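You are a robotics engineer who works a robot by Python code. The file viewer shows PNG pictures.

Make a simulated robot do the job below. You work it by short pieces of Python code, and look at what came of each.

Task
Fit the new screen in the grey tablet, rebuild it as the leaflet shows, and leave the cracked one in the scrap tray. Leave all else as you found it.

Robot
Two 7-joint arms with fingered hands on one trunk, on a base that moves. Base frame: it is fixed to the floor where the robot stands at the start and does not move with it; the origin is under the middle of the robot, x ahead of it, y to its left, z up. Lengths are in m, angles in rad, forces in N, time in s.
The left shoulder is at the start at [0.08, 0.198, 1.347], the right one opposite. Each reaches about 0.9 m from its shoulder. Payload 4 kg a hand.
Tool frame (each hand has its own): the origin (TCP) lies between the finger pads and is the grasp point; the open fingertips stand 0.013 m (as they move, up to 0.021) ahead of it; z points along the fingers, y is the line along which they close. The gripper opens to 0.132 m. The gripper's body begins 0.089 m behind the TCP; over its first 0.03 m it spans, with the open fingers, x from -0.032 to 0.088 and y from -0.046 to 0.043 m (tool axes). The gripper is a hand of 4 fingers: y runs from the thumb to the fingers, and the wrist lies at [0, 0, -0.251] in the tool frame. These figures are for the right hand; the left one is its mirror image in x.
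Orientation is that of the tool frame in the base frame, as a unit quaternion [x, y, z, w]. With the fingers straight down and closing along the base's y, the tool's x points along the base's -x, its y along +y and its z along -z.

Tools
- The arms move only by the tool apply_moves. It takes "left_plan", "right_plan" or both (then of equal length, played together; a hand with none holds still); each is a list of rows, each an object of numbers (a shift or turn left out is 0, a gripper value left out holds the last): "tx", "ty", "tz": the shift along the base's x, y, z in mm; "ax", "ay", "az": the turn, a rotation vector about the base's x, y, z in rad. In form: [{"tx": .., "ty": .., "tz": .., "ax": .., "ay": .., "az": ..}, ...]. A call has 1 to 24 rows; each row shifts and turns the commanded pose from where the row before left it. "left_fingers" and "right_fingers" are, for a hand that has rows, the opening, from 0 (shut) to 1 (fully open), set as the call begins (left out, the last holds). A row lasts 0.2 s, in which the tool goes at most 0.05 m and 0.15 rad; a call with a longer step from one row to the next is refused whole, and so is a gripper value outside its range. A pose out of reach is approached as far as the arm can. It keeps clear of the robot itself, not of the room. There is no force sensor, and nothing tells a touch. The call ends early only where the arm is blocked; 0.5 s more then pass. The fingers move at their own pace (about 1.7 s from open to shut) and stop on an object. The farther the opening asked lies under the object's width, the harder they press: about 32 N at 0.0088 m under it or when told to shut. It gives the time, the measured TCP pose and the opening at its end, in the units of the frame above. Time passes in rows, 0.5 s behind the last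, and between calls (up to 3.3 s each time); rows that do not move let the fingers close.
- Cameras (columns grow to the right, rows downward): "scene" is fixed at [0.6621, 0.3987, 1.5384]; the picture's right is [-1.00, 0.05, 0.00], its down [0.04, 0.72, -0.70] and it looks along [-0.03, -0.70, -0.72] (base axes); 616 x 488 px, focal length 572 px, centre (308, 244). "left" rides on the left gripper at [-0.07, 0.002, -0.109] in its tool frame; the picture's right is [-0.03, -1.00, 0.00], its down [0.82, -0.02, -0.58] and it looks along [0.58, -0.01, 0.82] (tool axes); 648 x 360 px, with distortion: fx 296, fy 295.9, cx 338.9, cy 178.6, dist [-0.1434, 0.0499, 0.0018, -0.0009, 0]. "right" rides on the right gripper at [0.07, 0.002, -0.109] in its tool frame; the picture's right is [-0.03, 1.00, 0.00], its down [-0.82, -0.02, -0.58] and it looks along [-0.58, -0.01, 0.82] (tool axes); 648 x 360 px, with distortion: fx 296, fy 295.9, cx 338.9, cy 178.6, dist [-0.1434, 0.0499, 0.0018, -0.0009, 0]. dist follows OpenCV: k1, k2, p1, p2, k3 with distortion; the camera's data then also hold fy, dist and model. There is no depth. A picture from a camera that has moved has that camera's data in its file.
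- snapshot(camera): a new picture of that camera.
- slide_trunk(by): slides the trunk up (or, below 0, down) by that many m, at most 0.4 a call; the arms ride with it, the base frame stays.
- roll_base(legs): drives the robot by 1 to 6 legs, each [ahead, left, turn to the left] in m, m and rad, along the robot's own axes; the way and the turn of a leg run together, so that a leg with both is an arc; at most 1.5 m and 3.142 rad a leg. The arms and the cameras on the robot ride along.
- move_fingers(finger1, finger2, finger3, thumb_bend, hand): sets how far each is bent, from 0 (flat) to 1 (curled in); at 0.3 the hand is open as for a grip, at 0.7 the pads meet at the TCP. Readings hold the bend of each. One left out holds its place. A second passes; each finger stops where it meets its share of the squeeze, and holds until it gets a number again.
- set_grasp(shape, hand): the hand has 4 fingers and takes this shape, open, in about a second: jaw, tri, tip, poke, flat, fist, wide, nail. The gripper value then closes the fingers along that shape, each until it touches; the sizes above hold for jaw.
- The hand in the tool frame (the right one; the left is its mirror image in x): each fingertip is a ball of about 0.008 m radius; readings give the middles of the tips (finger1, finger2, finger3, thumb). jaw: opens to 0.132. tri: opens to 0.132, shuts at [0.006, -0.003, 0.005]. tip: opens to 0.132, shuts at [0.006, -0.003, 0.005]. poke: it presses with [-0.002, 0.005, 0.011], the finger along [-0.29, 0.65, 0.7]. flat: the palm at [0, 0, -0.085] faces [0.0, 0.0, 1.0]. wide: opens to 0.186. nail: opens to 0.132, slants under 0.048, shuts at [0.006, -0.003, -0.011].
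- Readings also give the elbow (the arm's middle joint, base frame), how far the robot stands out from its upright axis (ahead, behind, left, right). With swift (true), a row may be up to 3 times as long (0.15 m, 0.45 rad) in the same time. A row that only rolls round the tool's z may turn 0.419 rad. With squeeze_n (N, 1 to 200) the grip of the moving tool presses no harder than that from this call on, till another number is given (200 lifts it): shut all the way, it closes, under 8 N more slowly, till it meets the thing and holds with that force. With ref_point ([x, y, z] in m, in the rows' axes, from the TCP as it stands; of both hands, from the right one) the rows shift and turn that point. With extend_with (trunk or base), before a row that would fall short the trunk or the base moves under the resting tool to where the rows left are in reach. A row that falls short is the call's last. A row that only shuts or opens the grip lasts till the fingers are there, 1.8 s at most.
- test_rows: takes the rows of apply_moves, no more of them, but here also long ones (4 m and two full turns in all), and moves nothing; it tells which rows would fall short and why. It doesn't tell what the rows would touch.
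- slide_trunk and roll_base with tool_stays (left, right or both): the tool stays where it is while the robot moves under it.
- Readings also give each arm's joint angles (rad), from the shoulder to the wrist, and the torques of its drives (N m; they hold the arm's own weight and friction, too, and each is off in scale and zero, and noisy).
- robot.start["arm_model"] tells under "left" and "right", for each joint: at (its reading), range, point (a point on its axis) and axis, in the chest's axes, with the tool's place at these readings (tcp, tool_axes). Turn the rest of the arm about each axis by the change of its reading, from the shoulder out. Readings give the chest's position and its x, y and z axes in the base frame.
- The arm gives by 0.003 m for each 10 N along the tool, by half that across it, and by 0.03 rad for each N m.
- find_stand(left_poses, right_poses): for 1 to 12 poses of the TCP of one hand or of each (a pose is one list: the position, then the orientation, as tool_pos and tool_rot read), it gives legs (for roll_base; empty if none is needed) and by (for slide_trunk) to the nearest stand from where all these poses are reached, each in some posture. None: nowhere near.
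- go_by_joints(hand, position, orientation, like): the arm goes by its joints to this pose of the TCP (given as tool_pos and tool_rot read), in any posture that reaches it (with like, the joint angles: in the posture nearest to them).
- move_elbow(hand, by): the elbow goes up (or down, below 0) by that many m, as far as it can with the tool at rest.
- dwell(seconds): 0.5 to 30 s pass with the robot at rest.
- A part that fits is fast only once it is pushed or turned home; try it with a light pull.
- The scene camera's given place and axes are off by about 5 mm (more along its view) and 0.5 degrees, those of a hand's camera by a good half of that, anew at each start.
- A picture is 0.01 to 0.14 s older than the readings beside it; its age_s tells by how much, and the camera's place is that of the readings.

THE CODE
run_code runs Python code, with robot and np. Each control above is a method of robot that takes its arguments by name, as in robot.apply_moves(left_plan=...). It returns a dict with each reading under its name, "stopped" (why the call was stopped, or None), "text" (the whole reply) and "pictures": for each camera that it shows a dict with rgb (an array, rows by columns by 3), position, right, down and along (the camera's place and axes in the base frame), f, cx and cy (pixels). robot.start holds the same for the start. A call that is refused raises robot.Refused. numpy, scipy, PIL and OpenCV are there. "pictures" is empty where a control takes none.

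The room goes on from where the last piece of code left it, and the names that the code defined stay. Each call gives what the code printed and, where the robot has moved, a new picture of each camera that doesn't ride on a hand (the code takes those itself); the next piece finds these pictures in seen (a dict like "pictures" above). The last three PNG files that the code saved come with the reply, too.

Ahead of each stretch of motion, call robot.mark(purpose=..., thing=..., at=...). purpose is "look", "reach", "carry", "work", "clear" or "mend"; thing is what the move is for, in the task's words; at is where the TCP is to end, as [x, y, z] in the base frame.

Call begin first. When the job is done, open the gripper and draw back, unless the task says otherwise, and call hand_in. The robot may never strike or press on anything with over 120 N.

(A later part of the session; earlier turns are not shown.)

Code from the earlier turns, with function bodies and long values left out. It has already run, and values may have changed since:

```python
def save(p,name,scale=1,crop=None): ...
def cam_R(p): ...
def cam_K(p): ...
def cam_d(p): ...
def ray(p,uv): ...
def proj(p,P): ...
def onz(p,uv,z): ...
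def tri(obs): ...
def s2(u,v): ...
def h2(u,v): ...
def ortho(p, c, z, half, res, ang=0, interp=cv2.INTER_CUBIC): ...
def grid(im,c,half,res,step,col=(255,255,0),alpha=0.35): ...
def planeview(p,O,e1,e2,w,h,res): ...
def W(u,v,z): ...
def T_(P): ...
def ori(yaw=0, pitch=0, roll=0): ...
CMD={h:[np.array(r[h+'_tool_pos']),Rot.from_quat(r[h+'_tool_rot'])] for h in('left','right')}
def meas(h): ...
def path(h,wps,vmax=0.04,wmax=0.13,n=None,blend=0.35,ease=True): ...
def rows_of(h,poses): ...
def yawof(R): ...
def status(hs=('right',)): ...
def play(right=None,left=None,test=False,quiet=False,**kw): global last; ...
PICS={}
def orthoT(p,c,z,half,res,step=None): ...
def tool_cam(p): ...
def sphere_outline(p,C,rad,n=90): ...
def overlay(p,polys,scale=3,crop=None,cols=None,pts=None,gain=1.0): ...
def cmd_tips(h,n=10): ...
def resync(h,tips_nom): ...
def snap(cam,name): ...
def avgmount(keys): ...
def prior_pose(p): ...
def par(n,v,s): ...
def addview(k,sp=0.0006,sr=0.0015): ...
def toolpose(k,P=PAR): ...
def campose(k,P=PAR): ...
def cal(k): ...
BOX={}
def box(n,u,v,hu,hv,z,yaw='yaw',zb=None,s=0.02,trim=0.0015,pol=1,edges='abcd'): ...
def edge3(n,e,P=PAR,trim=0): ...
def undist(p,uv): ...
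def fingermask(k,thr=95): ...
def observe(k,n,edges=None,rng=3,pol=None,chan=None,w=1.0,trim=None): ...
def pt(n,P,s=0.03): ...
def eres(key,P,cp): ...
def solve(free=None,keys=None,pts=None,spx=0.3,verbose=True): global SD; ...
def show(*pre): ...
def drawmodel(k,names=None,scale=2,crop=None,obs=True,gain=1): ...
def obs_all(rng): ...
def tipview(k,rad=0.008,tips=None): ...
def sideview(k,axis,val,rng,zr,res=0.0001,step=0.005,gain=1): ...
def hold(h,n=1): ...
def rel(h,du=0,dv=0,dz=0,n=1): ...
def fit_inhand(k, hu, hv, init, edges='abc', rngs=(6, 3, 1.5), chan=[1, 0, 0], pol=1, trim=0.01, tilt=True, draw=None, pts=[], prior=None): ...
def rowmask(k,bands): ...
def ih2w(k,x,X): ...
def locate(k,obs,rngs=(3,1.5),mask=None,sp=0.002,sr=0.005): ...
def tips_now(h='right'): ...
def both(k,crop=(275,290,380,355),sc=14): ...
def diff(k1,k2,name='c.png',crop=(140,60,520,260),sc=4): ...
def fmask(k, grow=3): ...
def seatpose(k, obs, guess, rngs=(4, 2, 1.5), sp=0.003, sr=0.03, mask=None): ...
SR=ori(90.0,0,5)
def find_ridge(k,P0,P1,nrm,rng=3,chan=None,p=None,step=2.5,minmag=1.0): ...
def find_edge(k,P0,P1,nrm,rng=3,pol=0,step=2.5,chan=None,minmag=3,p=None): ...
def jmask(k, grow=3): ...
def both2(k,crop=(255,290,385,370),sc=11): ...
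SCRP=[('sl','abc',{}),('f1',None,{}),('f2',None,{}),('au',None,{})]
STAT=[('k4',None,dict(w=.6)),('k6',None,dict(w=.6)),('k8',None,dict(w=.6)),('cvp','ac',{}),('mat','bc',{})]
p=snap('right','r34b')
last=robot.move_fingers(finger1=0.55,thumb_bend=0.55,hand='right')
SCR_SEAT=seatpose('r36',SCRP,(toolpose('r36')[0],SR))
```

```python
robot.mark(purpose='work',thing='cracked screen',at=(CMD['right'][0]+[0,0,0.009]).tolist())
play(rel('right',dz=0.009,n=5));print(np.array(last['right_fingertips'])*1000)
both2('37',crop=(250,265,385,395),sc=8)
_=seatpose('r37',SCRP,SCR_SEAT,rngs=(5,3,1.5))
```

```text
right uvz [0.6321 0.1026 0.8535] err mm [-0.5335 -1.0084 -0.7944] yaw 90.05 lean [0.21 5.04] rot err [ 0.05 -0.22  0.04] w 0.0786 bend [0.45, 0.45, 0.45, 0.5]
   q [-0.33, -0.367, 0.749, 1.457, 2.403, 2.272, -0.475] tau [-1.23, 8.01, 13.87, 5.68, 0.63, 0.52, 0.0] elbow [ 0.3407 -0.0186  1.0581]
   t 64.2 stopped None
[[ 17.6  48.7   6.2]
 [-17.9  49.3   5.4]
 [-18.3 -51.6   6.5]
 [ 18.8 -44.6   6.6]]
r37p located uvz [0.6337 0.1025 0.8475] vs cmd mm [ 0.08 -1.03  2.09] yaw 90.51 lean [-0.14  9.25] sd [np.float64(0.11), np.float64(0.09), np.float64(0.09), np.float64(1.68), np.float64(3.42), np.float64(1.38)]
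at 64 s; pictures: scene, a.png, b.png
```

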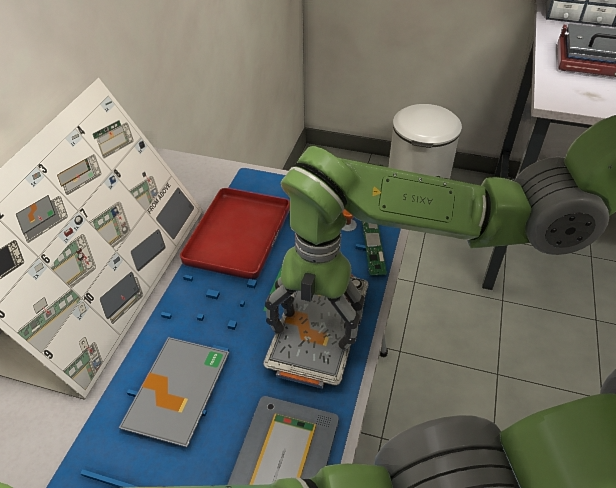

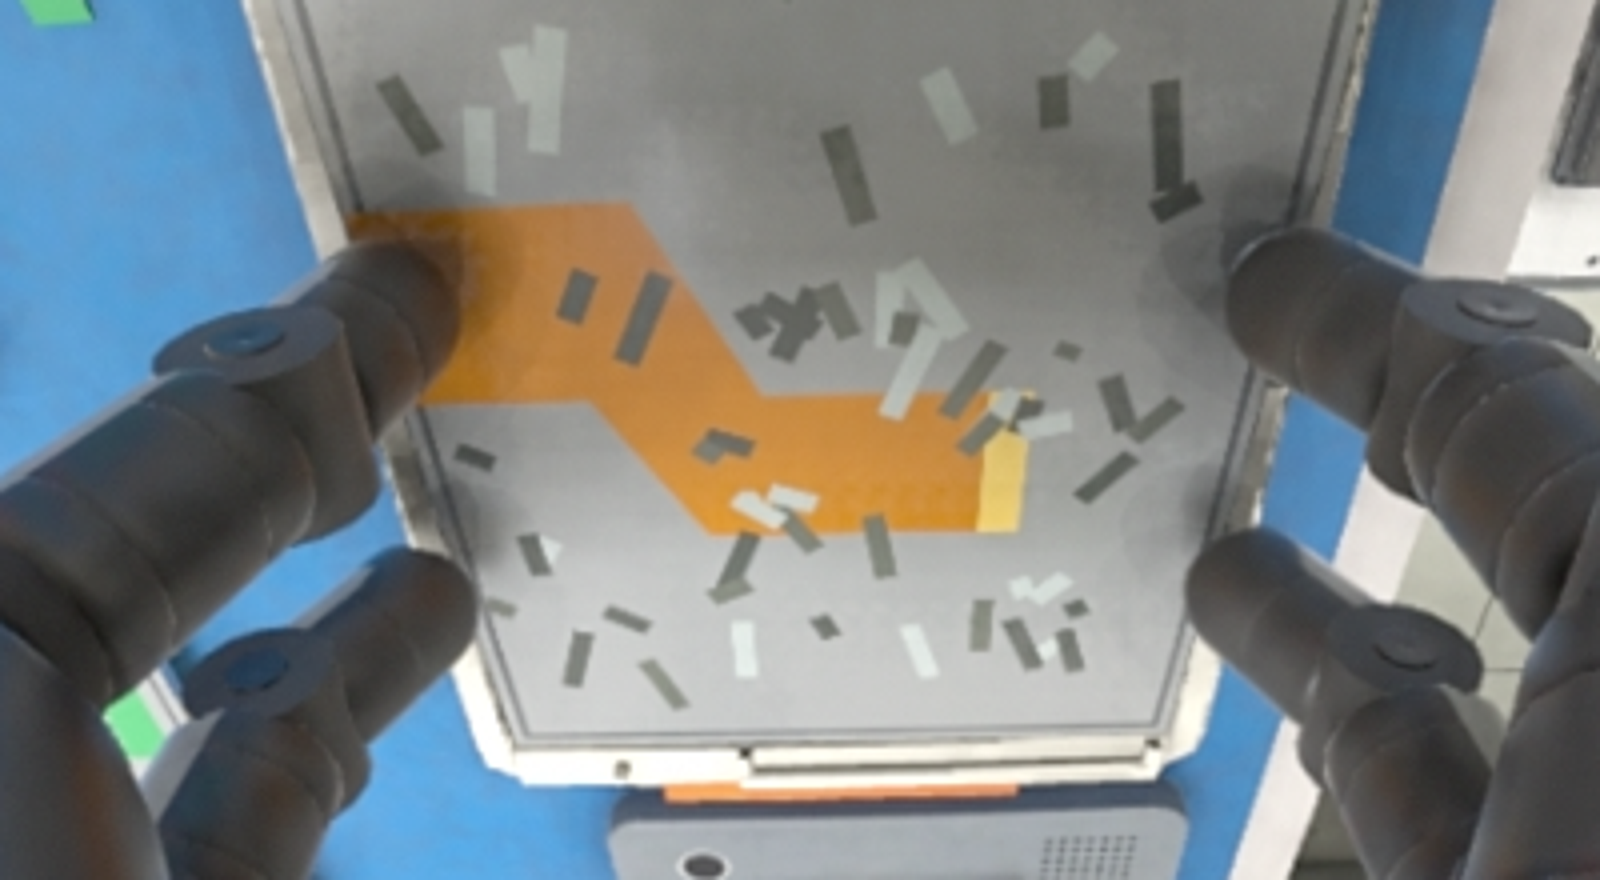

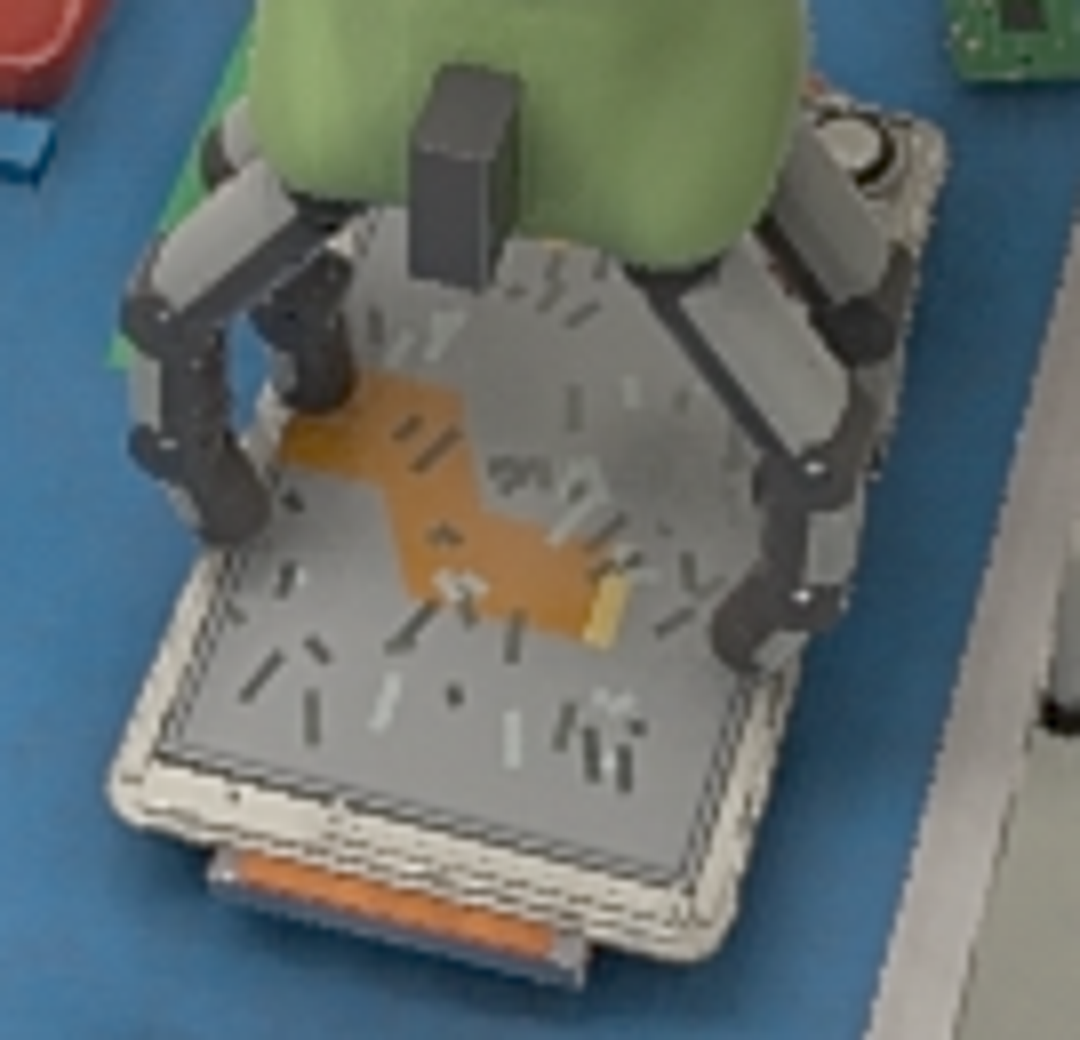

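```python
last=robot.move_fingers(finger2=0.425,hand='right');print(np.array(last['right_fingertips'])*1000)
p0,R0=CMD['right'];Aloc=np.array([0.0185,0,0.0135]);A0=p0+R0.apply(Aloc)
pR=[]
for f in(0.25,0.5,0.75,1):
    Rn=ori(90.0,0,5-10.0*f);pR.append((A0+[0,0,0.0012*f]-Rn.apply(Aloc),Rn))
robot.mark(purpose='work',thing='cracked screen',at=pR[-1][0].tolist())
play(pR);print(np.array(last['right_fingertips'])*1000)
both2('38',crop=(250,265,385,395),sc=8)
tp,Rr=locate('r38',STAT,rngs=(5,2,1.5))
S38=seatpose('r38',SCRP,(W(0.6337,0.105,0.843),ori(90.3,0,0)),rngs=(7,4,1.5))
```

```text
[[ 17.6  48.7   6.2]
 [-17.7  54.2   5.1]
 [-18.  -49.3   4.9]
 [ 18.8 -44.6   6.6]]
right uvz [0.6306 0.1055 0.8511] err mm [-2.0909 -0.4096 -1.1696] yaw 89.80 lean [ 0.12 -5.15] rot err [-0.16 -0.14 -0.2 ] w 0.0785 bend [0.45, 0.42, 0.45, 0.5]
   q [-0.457, -0.326, 0.785, 1.36, 2.18, 2.349, -0.44] tau [-0.89, 8.87, 14.37, 4.76, 0.5, 0.64, 0.02] elbow [ 0.3556 -0.0043  1.065 ]
   t 66.2 stopped None
[[ 17.6  48.7   6.2]
 [-17.7  54.2   5.1]
 [-17.9 -50.    6. ]
 [ 19.4 -43.    7.1]]
r38 located uvz [0.6328 0.1062 0.8508] vs cmd mm [ 0.14  0.28 -1.51] yaw 89.76 lean [ 0.21 -5.22] sd [np.float64(0.16), np.float64(0.15), np.float64(0.13), np.float64(1.09), np.float64(1.43), np.float64(0.66)]
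r38p located uvz [0.6338 0.1048 0.8448] vs cmd mm [ 0.14 -0.2   1.84] yaw 90.60 lean [0.29 0.23] sd [np.float64(0.1), np.float64(0.08), np.float64(0.1), np.float64(1.93), np.float64(3.67), np.float64(1.39)]
at 66 s; pictures: scene, a.png, b.png
```

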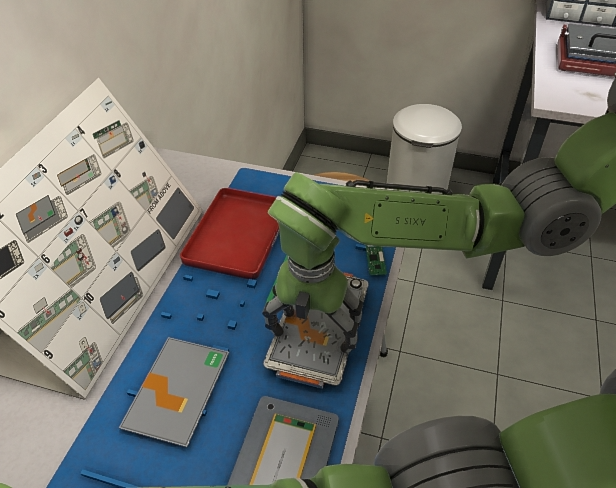

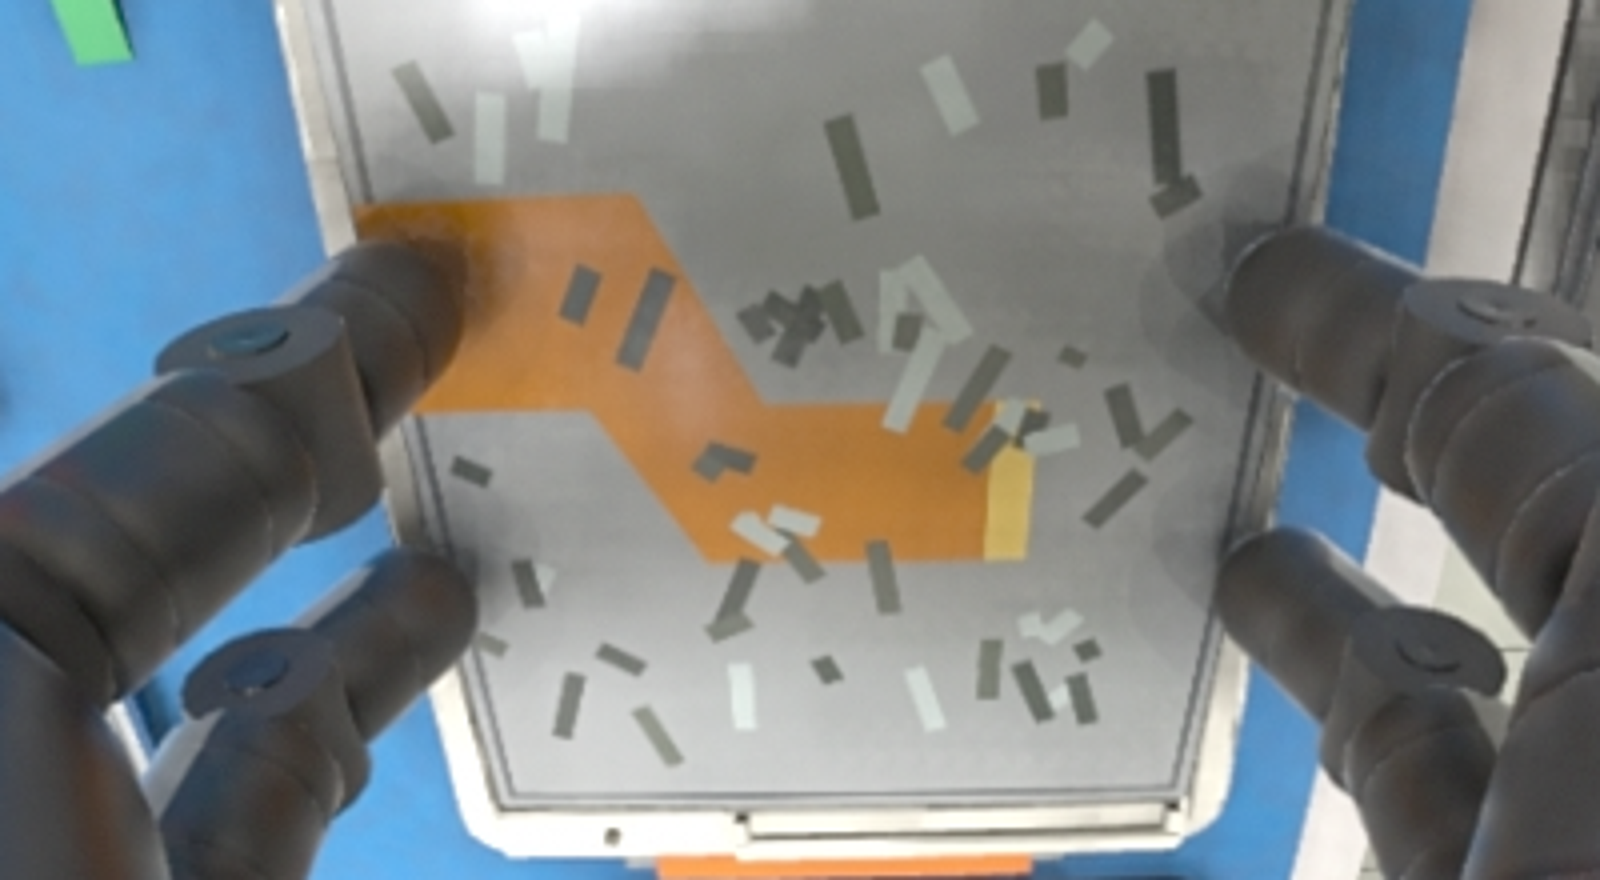

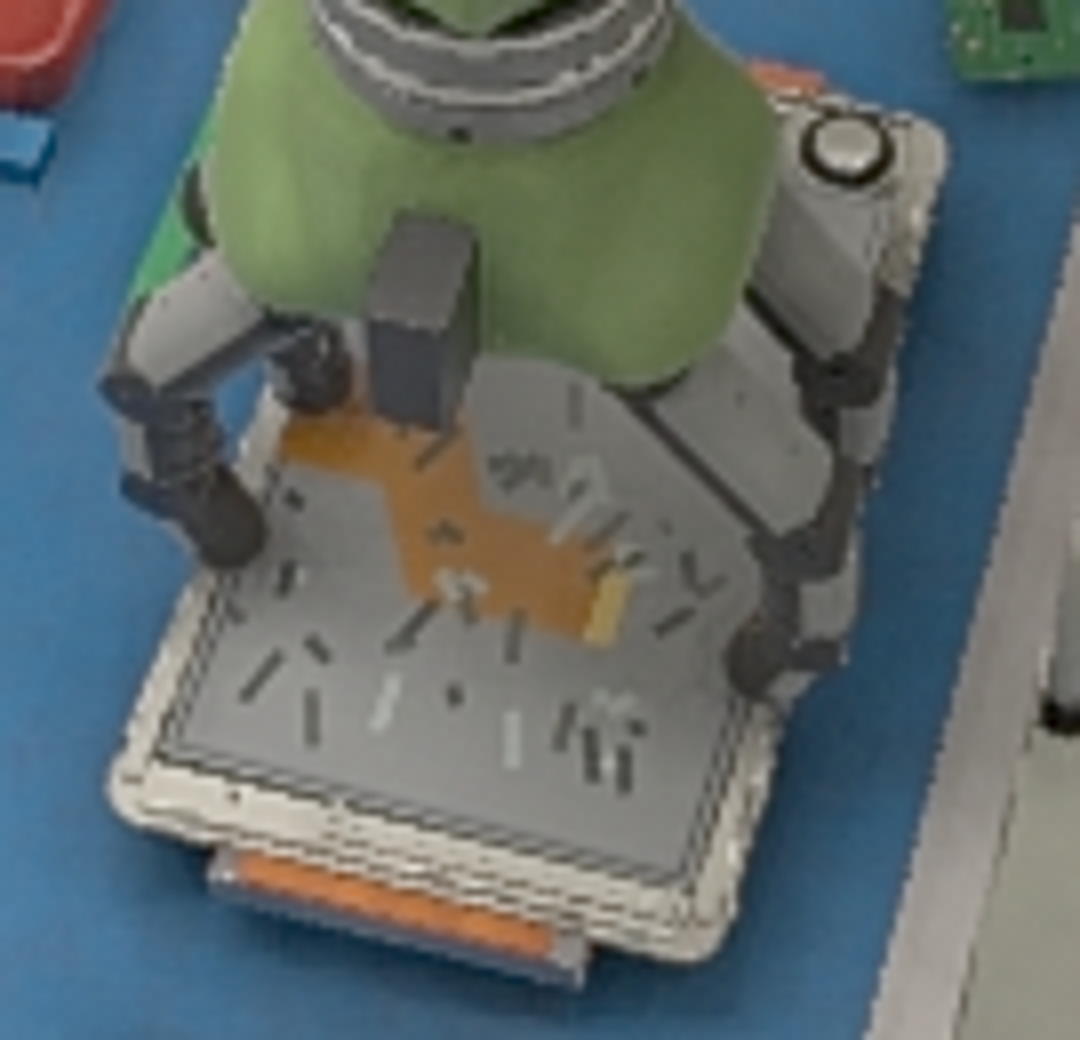

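```python
p0,R0=CMD['right'];A0=p0+R0.apply(Aloc);Rn=ori(90.0,0,-6.5)
play([(A0-Rn.apply(Aloc),Rn)])
last=robot.move_fingers(finger2=0.55,finger3=0.55,hand='right');status();print(np.array(last['right_fingertips'])*1000)
both2('39',crop=(250,265,385,395),sc=8)
tp,Rr=locate('r39',STAT,rngs=(5,2,1.5))
S39=seatpose('r39',SCRP,S38,rngs=(5,3,1.5))
```

```text
right uvz [0.6307 0.1058 0.8506] err mm [-1.9678 -0.4581 -1.1524] yaw 89.64 lean [ 0.07 -6.38] rot err [ 0.11 -0.12 -0.36] w 0.0786 bend [0.45, 0.42, 0.45, 0.5]
   q [-0.469, -0.318, 0.787, 1.34, 2.154, 2.36, -0.436] tau [-0.92, 11.55, 15.11, 5.17, 0.82, 0.71, 0.03] elbow [ 0.3564 -0.0047  1.0635]
   t 66.6 stopped None
right uvz [0.6307 0.1058 0.8506] err mm [-1.9678 -0.4581 -1.1524] yaw 89.64 lean [ 0.14 -6.29] rot err [ 0.2  -0.18 -0.35] w 0.0786 bend [0.45, 0.45, 0.46, 0.5]
   q [-0.469, -0.318, 0.787, 1.342, 2.155, 2.36, -0.438] tau [-0.5, 9.43, 13.94, 4.89, 0.51, 0.53, -0.03] elbow [ 0.3564 -0.0047  1.0635]
   t 67.4 stopped None
[[ 17.6  48.7   6.2]
 [-18.3  48.9   7.2]
 [-17.7 -46.9   5.9]
 [ 19.4 -43.    7.1]]
r39 located uvz [0.6329 0.1064 0.8503] vs cmd mm [ 0.21  0.14 -1.48] yaw 89.64 lean [ 0.06 -6.33] sd [np.float64(0.15), np.float64(0.15), np.float64(0.13), np.float64(1.1), np.float64(1.42), np.float64(0.67)]
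r39p located uvz [0.634  0.105  0.8445] vs cmd mm [ 0.12  0.24 -0.32] yaw 90.57 lean [ 0.26 -0.88] sd [np.float64(0.1), np.float64(0.07), np.float64(0.1), np.float64(1.95), np.float64(3.81), np.float64(1.45)]
at 67 s; pictures: scene, a.png, b.png
```

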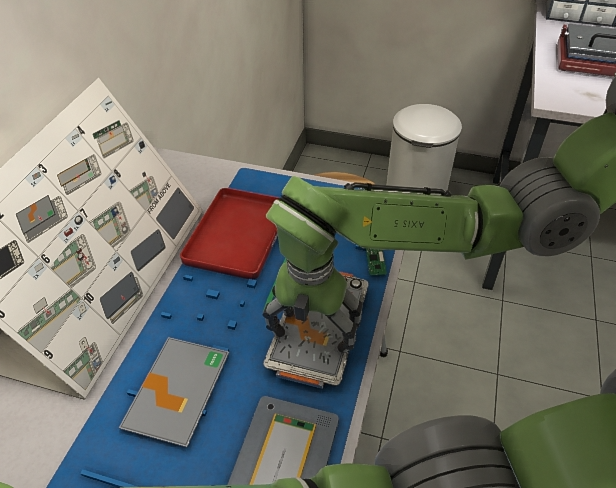

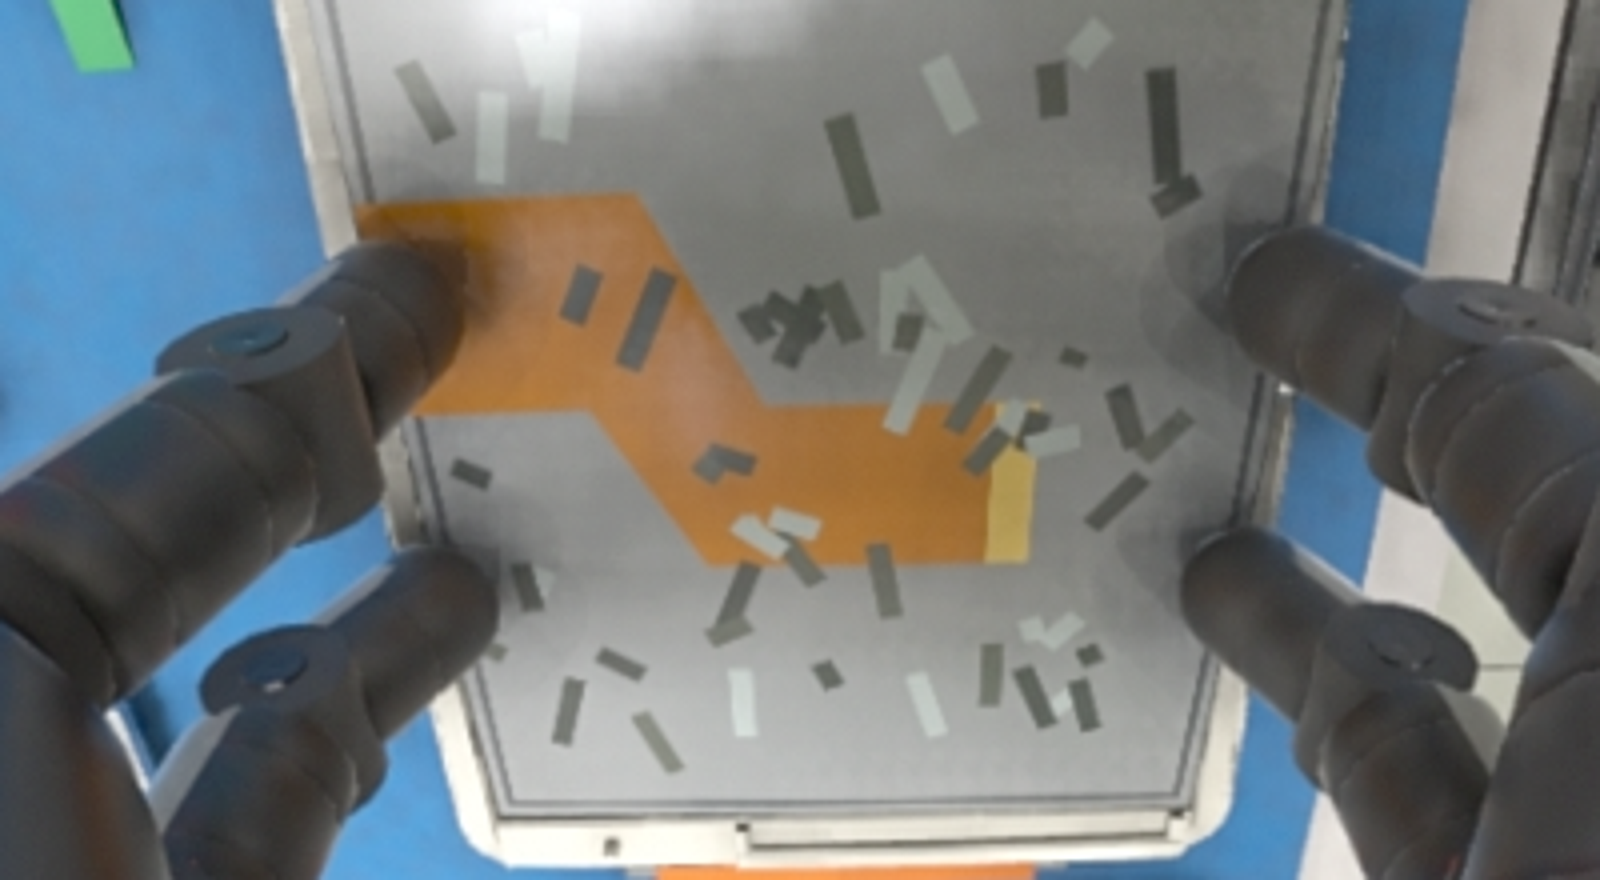

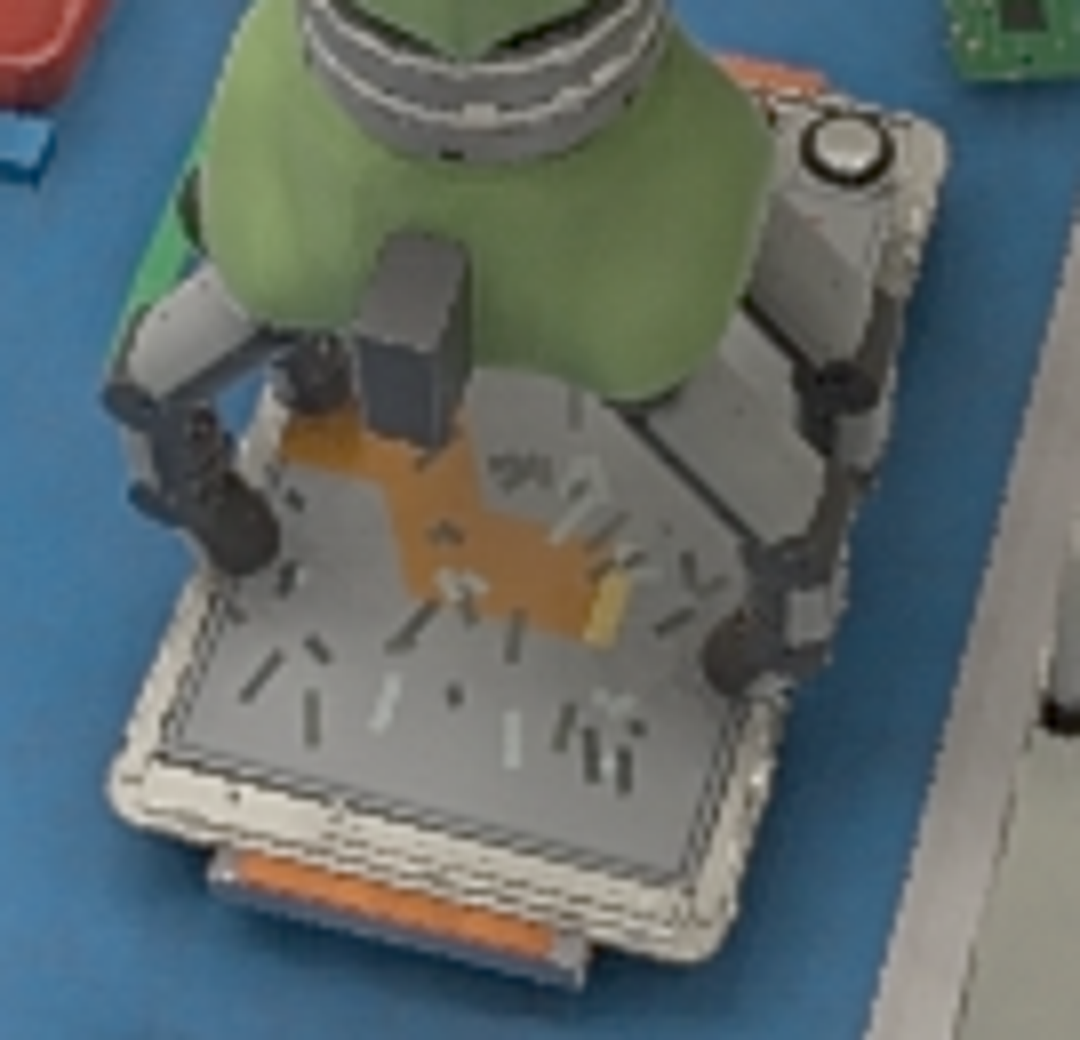

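```python
p0,R0=CMD['right'];A0=p0+R0.apply(Aloc);pR=[]
for f in(0.15,0.35,0.6,0.85,1):
    Rn=ori(90.0+0.5*f,0,-6.5+5.5*f);pR.append((A0+[0,0,0.005*f]-Rn.apply(Aloc),Rn))
play(pR);print(np.array(last['right_fingertips'])*1000)
both2('40',crop=(250,265,385,395),sc=8)
tp,Rr=locate('r40',STAT,rngs=(5,2,1.5))
S40=seatpose('r40',SCRP,S39,rngs=(6,3,1.5))
```

```text
right uvz [0.6311 0.104  0.8559] err mm [-1.4033 -1.0465 -2.7085] yaw 90.40 lean [-0.03 -1.24] rot err [-0.24  0.03 -0.11] w 0.0785 bend [0.45, 0.45, 0.46, 0.51]
   q [-0.407, -0.349, 0.789, 1.401, 2.253, 2.342, -0.478] tau [0.36, 11.67, 15.41, 5.14, -0.01, -0.02, -0.09] elbow [ 0.3537 -0.0105  1.0633]
   t 68.7 stopped None
[[ 18.   49.8   5.6]
 [-18.4  50.2   6.6]
 [-17.7 -46.9   5.9]
 [ 19.4 -43.    7.1]]
r40 located uvz [0.632 0.105 0.856] vs cmd mm [-0.53 -0.03 -2.62] yaw 90.38 lean [ 0.01 -1.19] sd [np.float64(0.17), np.float64(0.14), np.float64(0.13), np.float64(1.1), np.float64(1.45), np.float64(0.64)]
r40p located uvz [0.6343 0.105  0.8446] vs cmd mm [ 0.35 -0.02  0.03] yaw 90.54 lean [ 0.21 -0.83] sd [np.float64(0.1), np.float64(0.07), np.float64(0.1), np.float64(1.97), np.float64(3.83), np.float64(1.43)]
at 69 s; pictures: scene, a.png, b.png
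```

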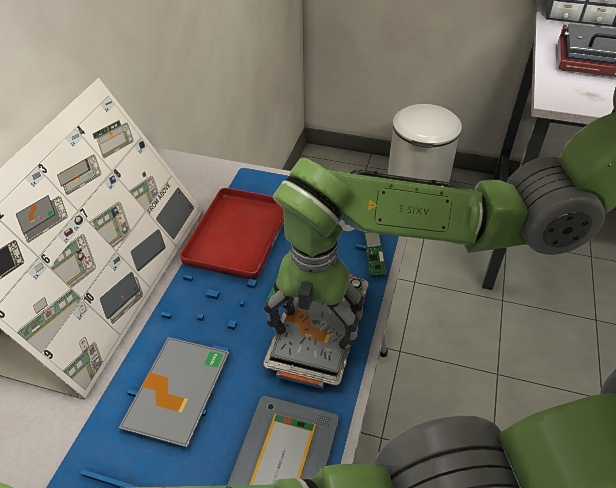

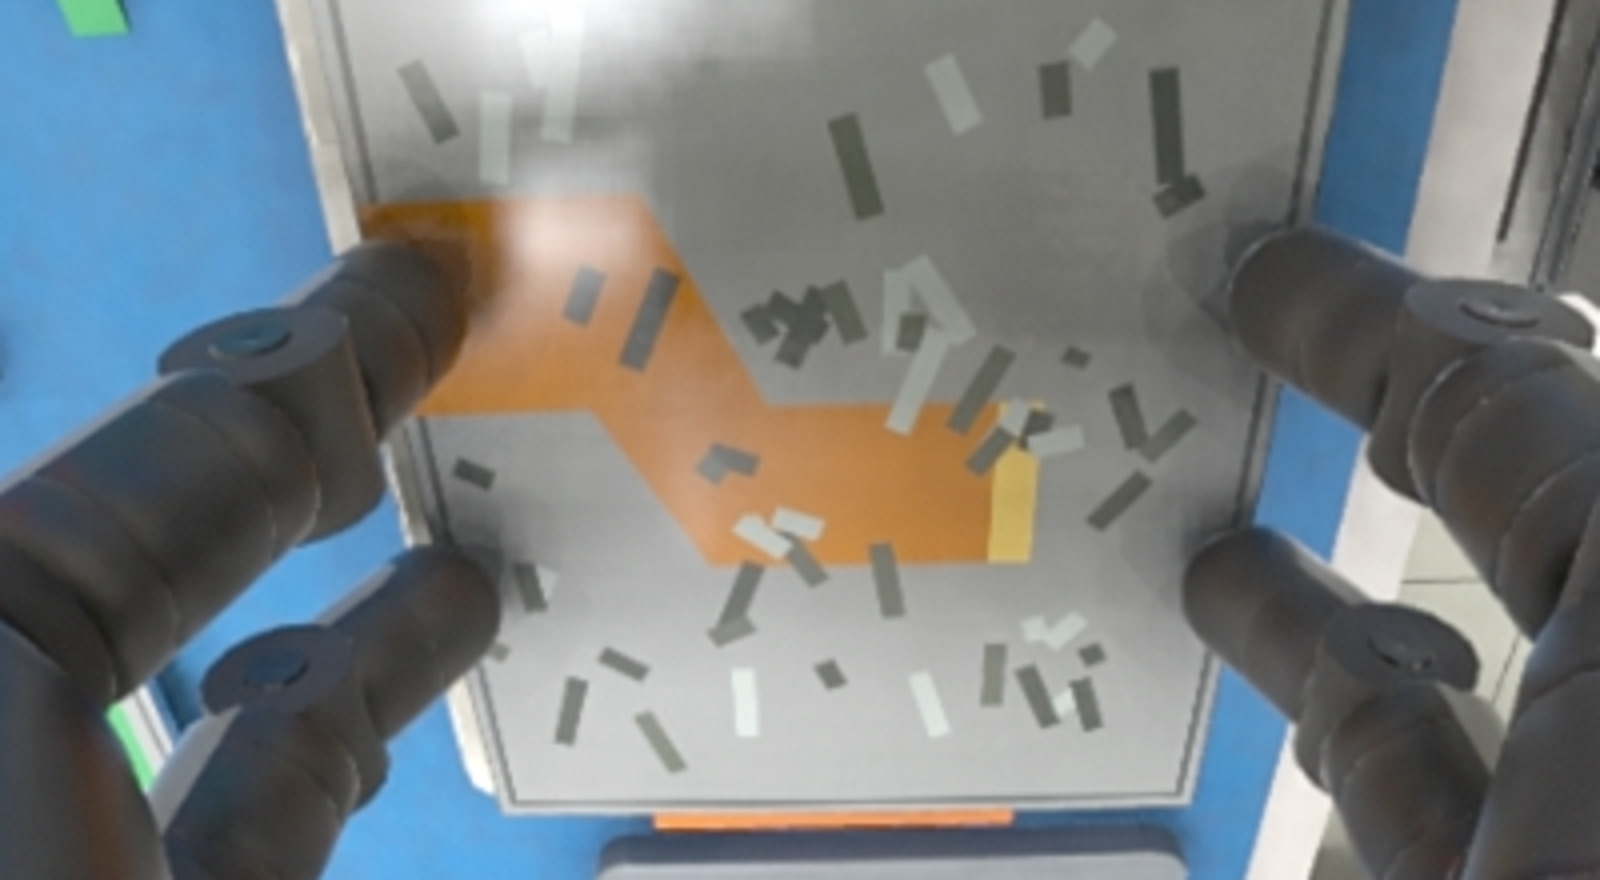

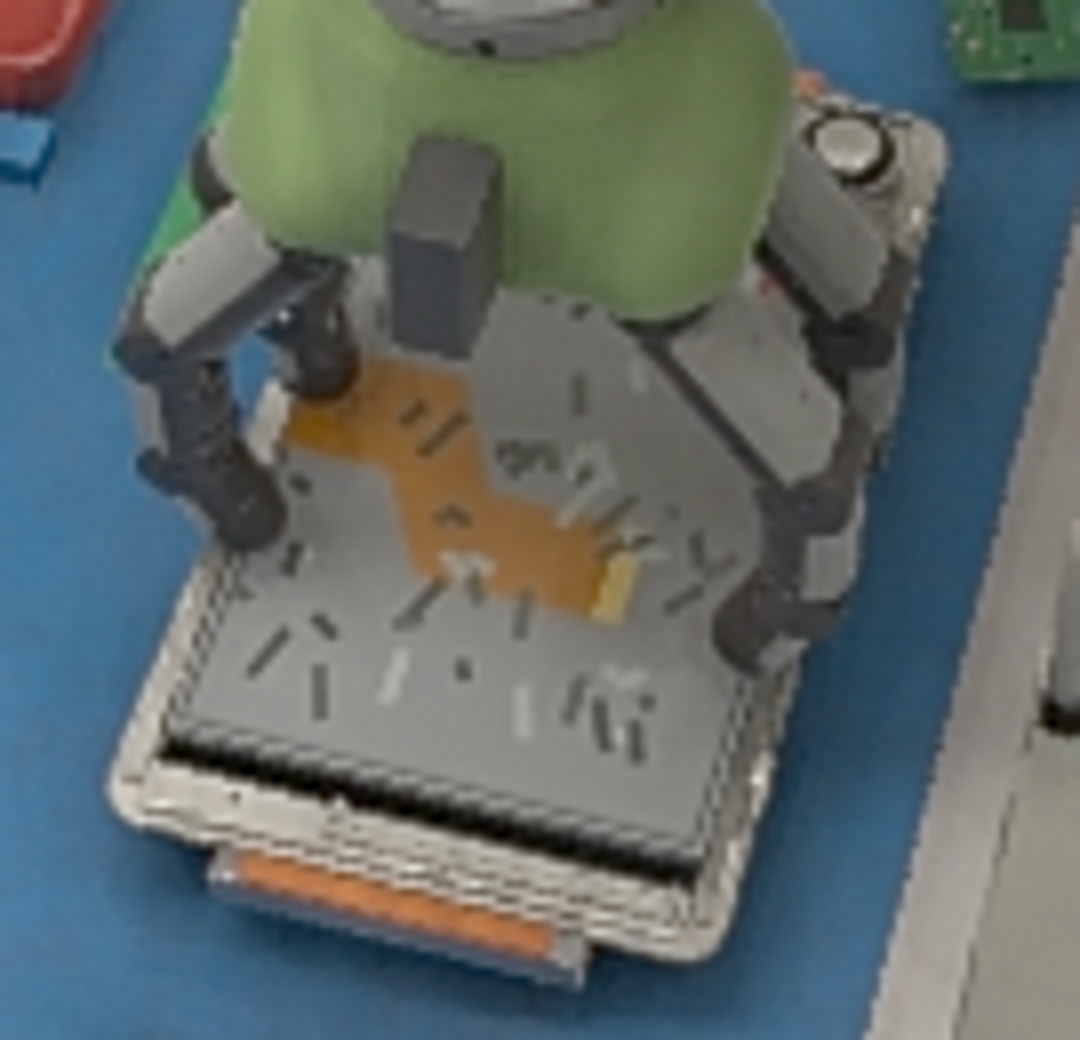

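```python
import inspect
print(CMD['right'][0], T_(CMD['right'][0]))
status()
```

```text
[ 0.6319 -0.1088  0.8586] [0.6325 0.1051 0.8586]
right uvz [0.6311 0.104  0.8559] err mm [-1.4033 -1.0465 -2.7085] yaw 90.40 lean [-0.03 -1.24] rot err [-0.24  0.03 -0.11] w 0.0785 bend [0.45, 0.45, 0.46, 0.51]
   q [-0.407, -0.349, 0.789, 1.401, 2.253, 2.342, -0.478] tau [0.36, 11.67, 15.41, 5.14, -0.01, -0.02, -0.09] elbow [ 0.3537 -0.0105  1.0633]
   t 68.7 stopped None
at 69 s; pictures: none, as the robot has not moved
```

```python
p=snap('scene','s40b');save(overlay(p,[],2,(0,0,616,488),gain=1.2),'a.png')
p=snap('right','r40b');save(overlay(p,[],2,(0,0,648,360),gain=1.2),'b.png')
R0=CMD['right'][1]
pl=path('right',[(W(0.6325,0.105,0.90),R0),(W(0.74,0.02,0.905),R0),(W(0.8368,-0.074,0.885),R0),(W(0.8368,-0.074,0.84),R0)],vmax=0.035)
print(len(pl))
t=play(pl,test=True)
print(STAT,SCRP,BOX.keys())
```

```text
13
every row is in reach
right fingertips at the last pose, as now bent (base frame): [[0.712, -0.346, 0.833], [0.723, -0.312, 0.833], [0.815, -0.343, 0.833], [0.8, -0.377, 0.832]]
[('k4', None, {'w': 0.6}), ('k6', None, {'w': 0.6}), ('k8', None, {'w': 0.6}), ('cvp', 'ac', {}), ('mat', 'bc', {})] [('sl', 'abc', {}), ('f1', None, {}), ('f2', None, {}), ('au', None, {})] dict_keys(['mat', 'cov', 'new', 'cA', 'cB', 'bA', 'bB', 'pA', 'k1', 'k2', 'k3', 'k4', 'k5', 'cvp', 'bat', 'bai', 'red', 'brd', 'shd', 'can', 'con', 'frm', 'sl', 'f1', 'f2', 'au', 'k6', 'k8', 'k7'])
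at 69 s; pictures: scene, a.png, b.png
```

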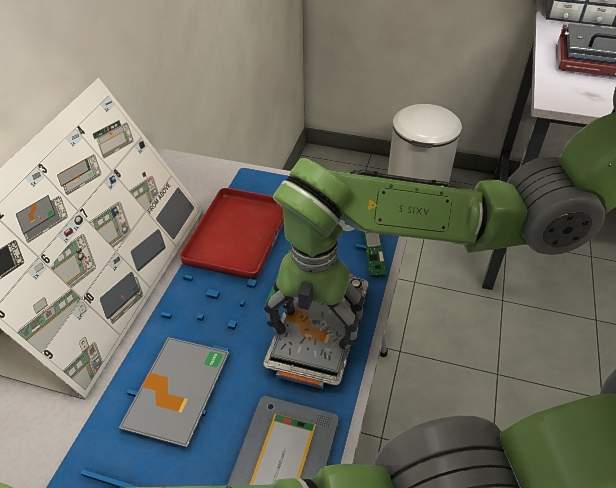

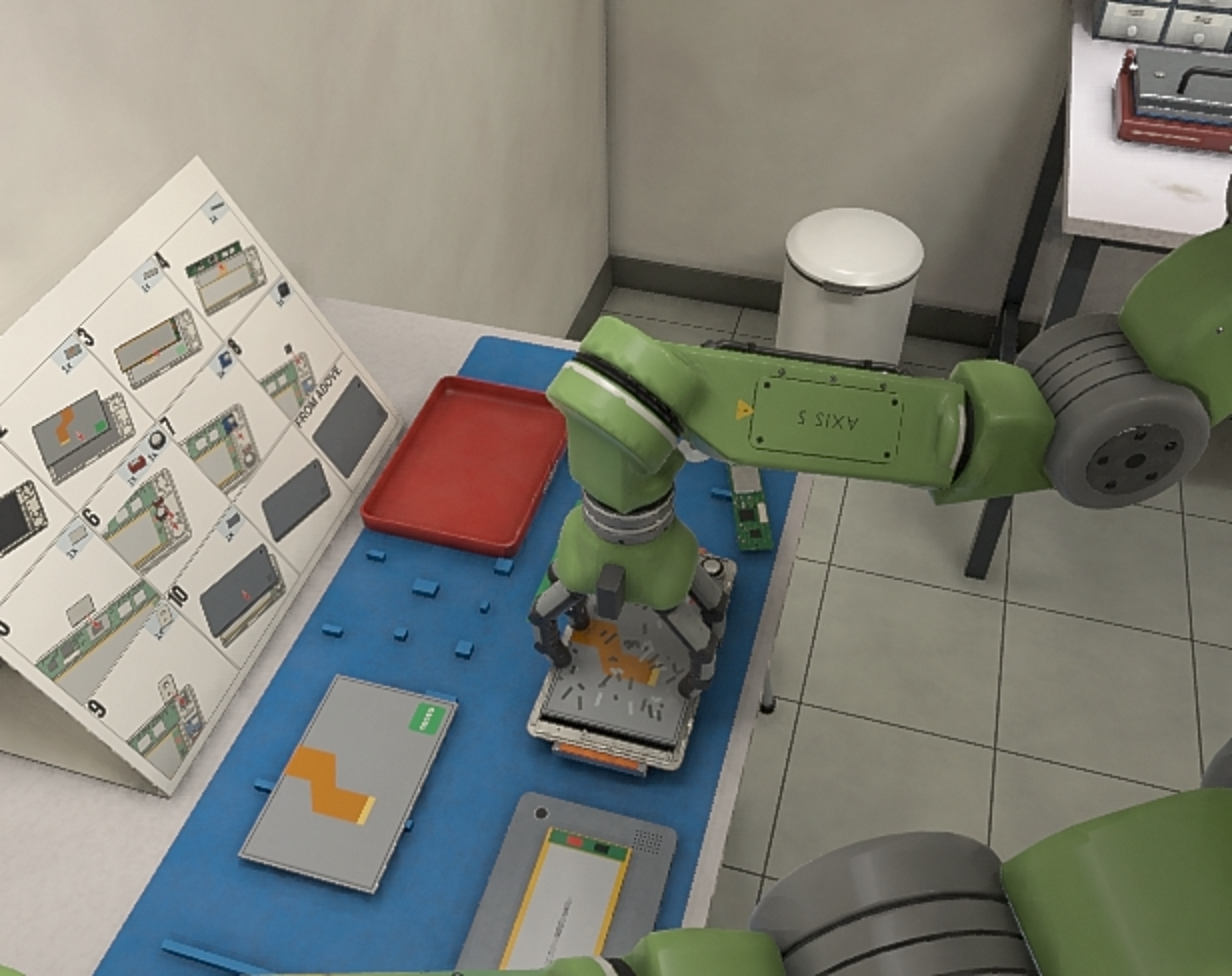

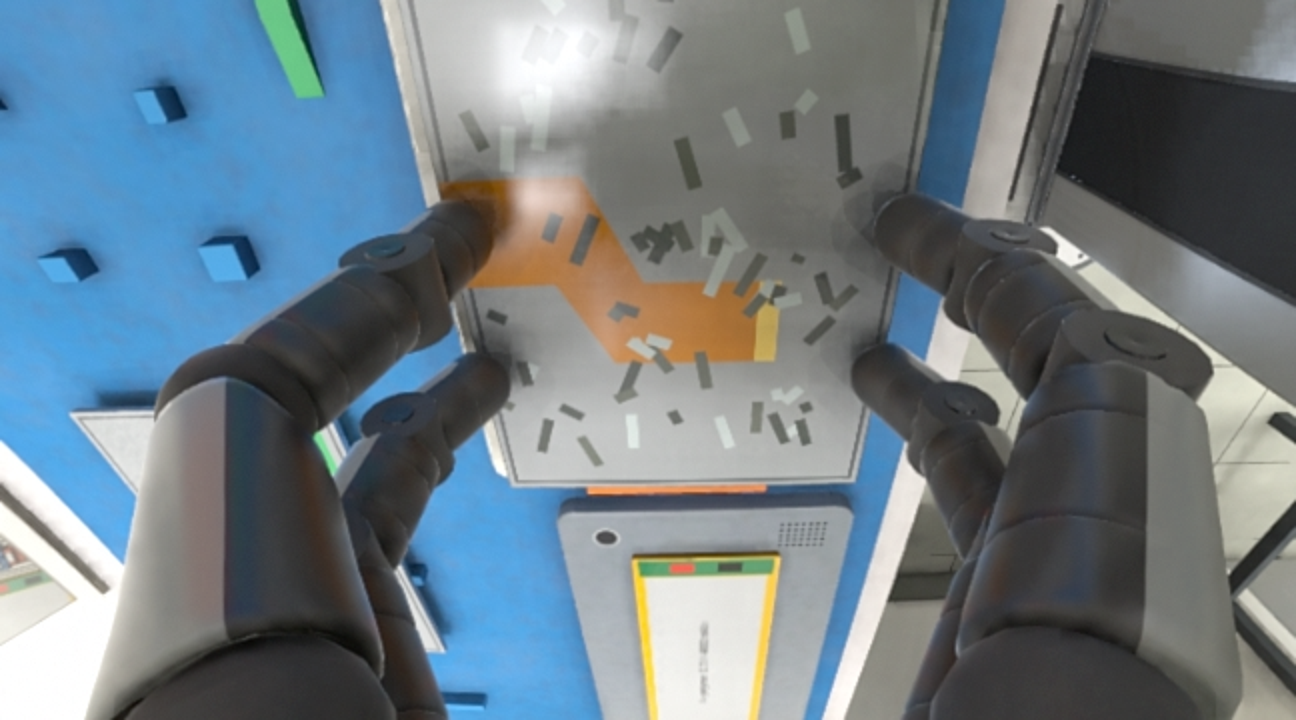

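```python
R0=CMD['right'][1]
robot.mark(purpose='carry',thing='cracked screen',at=list(W(0.8368,-0.074,0.824)))
pl=path('right',[(W(0.6325,0.105,0.885),R0),(W(0.735,0.015,0.888),R0),(W(0.8368,-0.074,0.878),R0),(W(0.8368,-0.074,0.85),R0)],vmax=0.02)
print(len(pl))
play(pl)
both2('41',crop=(150,150,340,320),sc=6)
print(tips_now()*1000)
```

```text
20
right uvz [ 0.8361 -0.0753  0.8507] err mm [-0.7202 -1.3315  0.7   ] yaw 90.40 lean [-0.06 -1.08] rot err [-0.08  0.06 -0.11] w 0.0785 bend [0.45, 0.45, 0.46, 0.51]
   q [0.073, 0.433, 0.426, 0.78, 2.457, 2.005, -0.75] tau [-0.2, 23.72, 17.64, 5.76, -0.1, -0.04, 0.06] elbow [ 0.5284 -0.0487  1.1169]
   t 73.7 stopped None
[[ 18.5478  51.0262   6.9325]
 [-17.5691  51.0035   6.8022]
 [-17.4804 -46.0483   6.789 ]
 [ 19.4555 -42.9305   7.9342]]
at 74 s; pictures: scene, a.png, b.png
```

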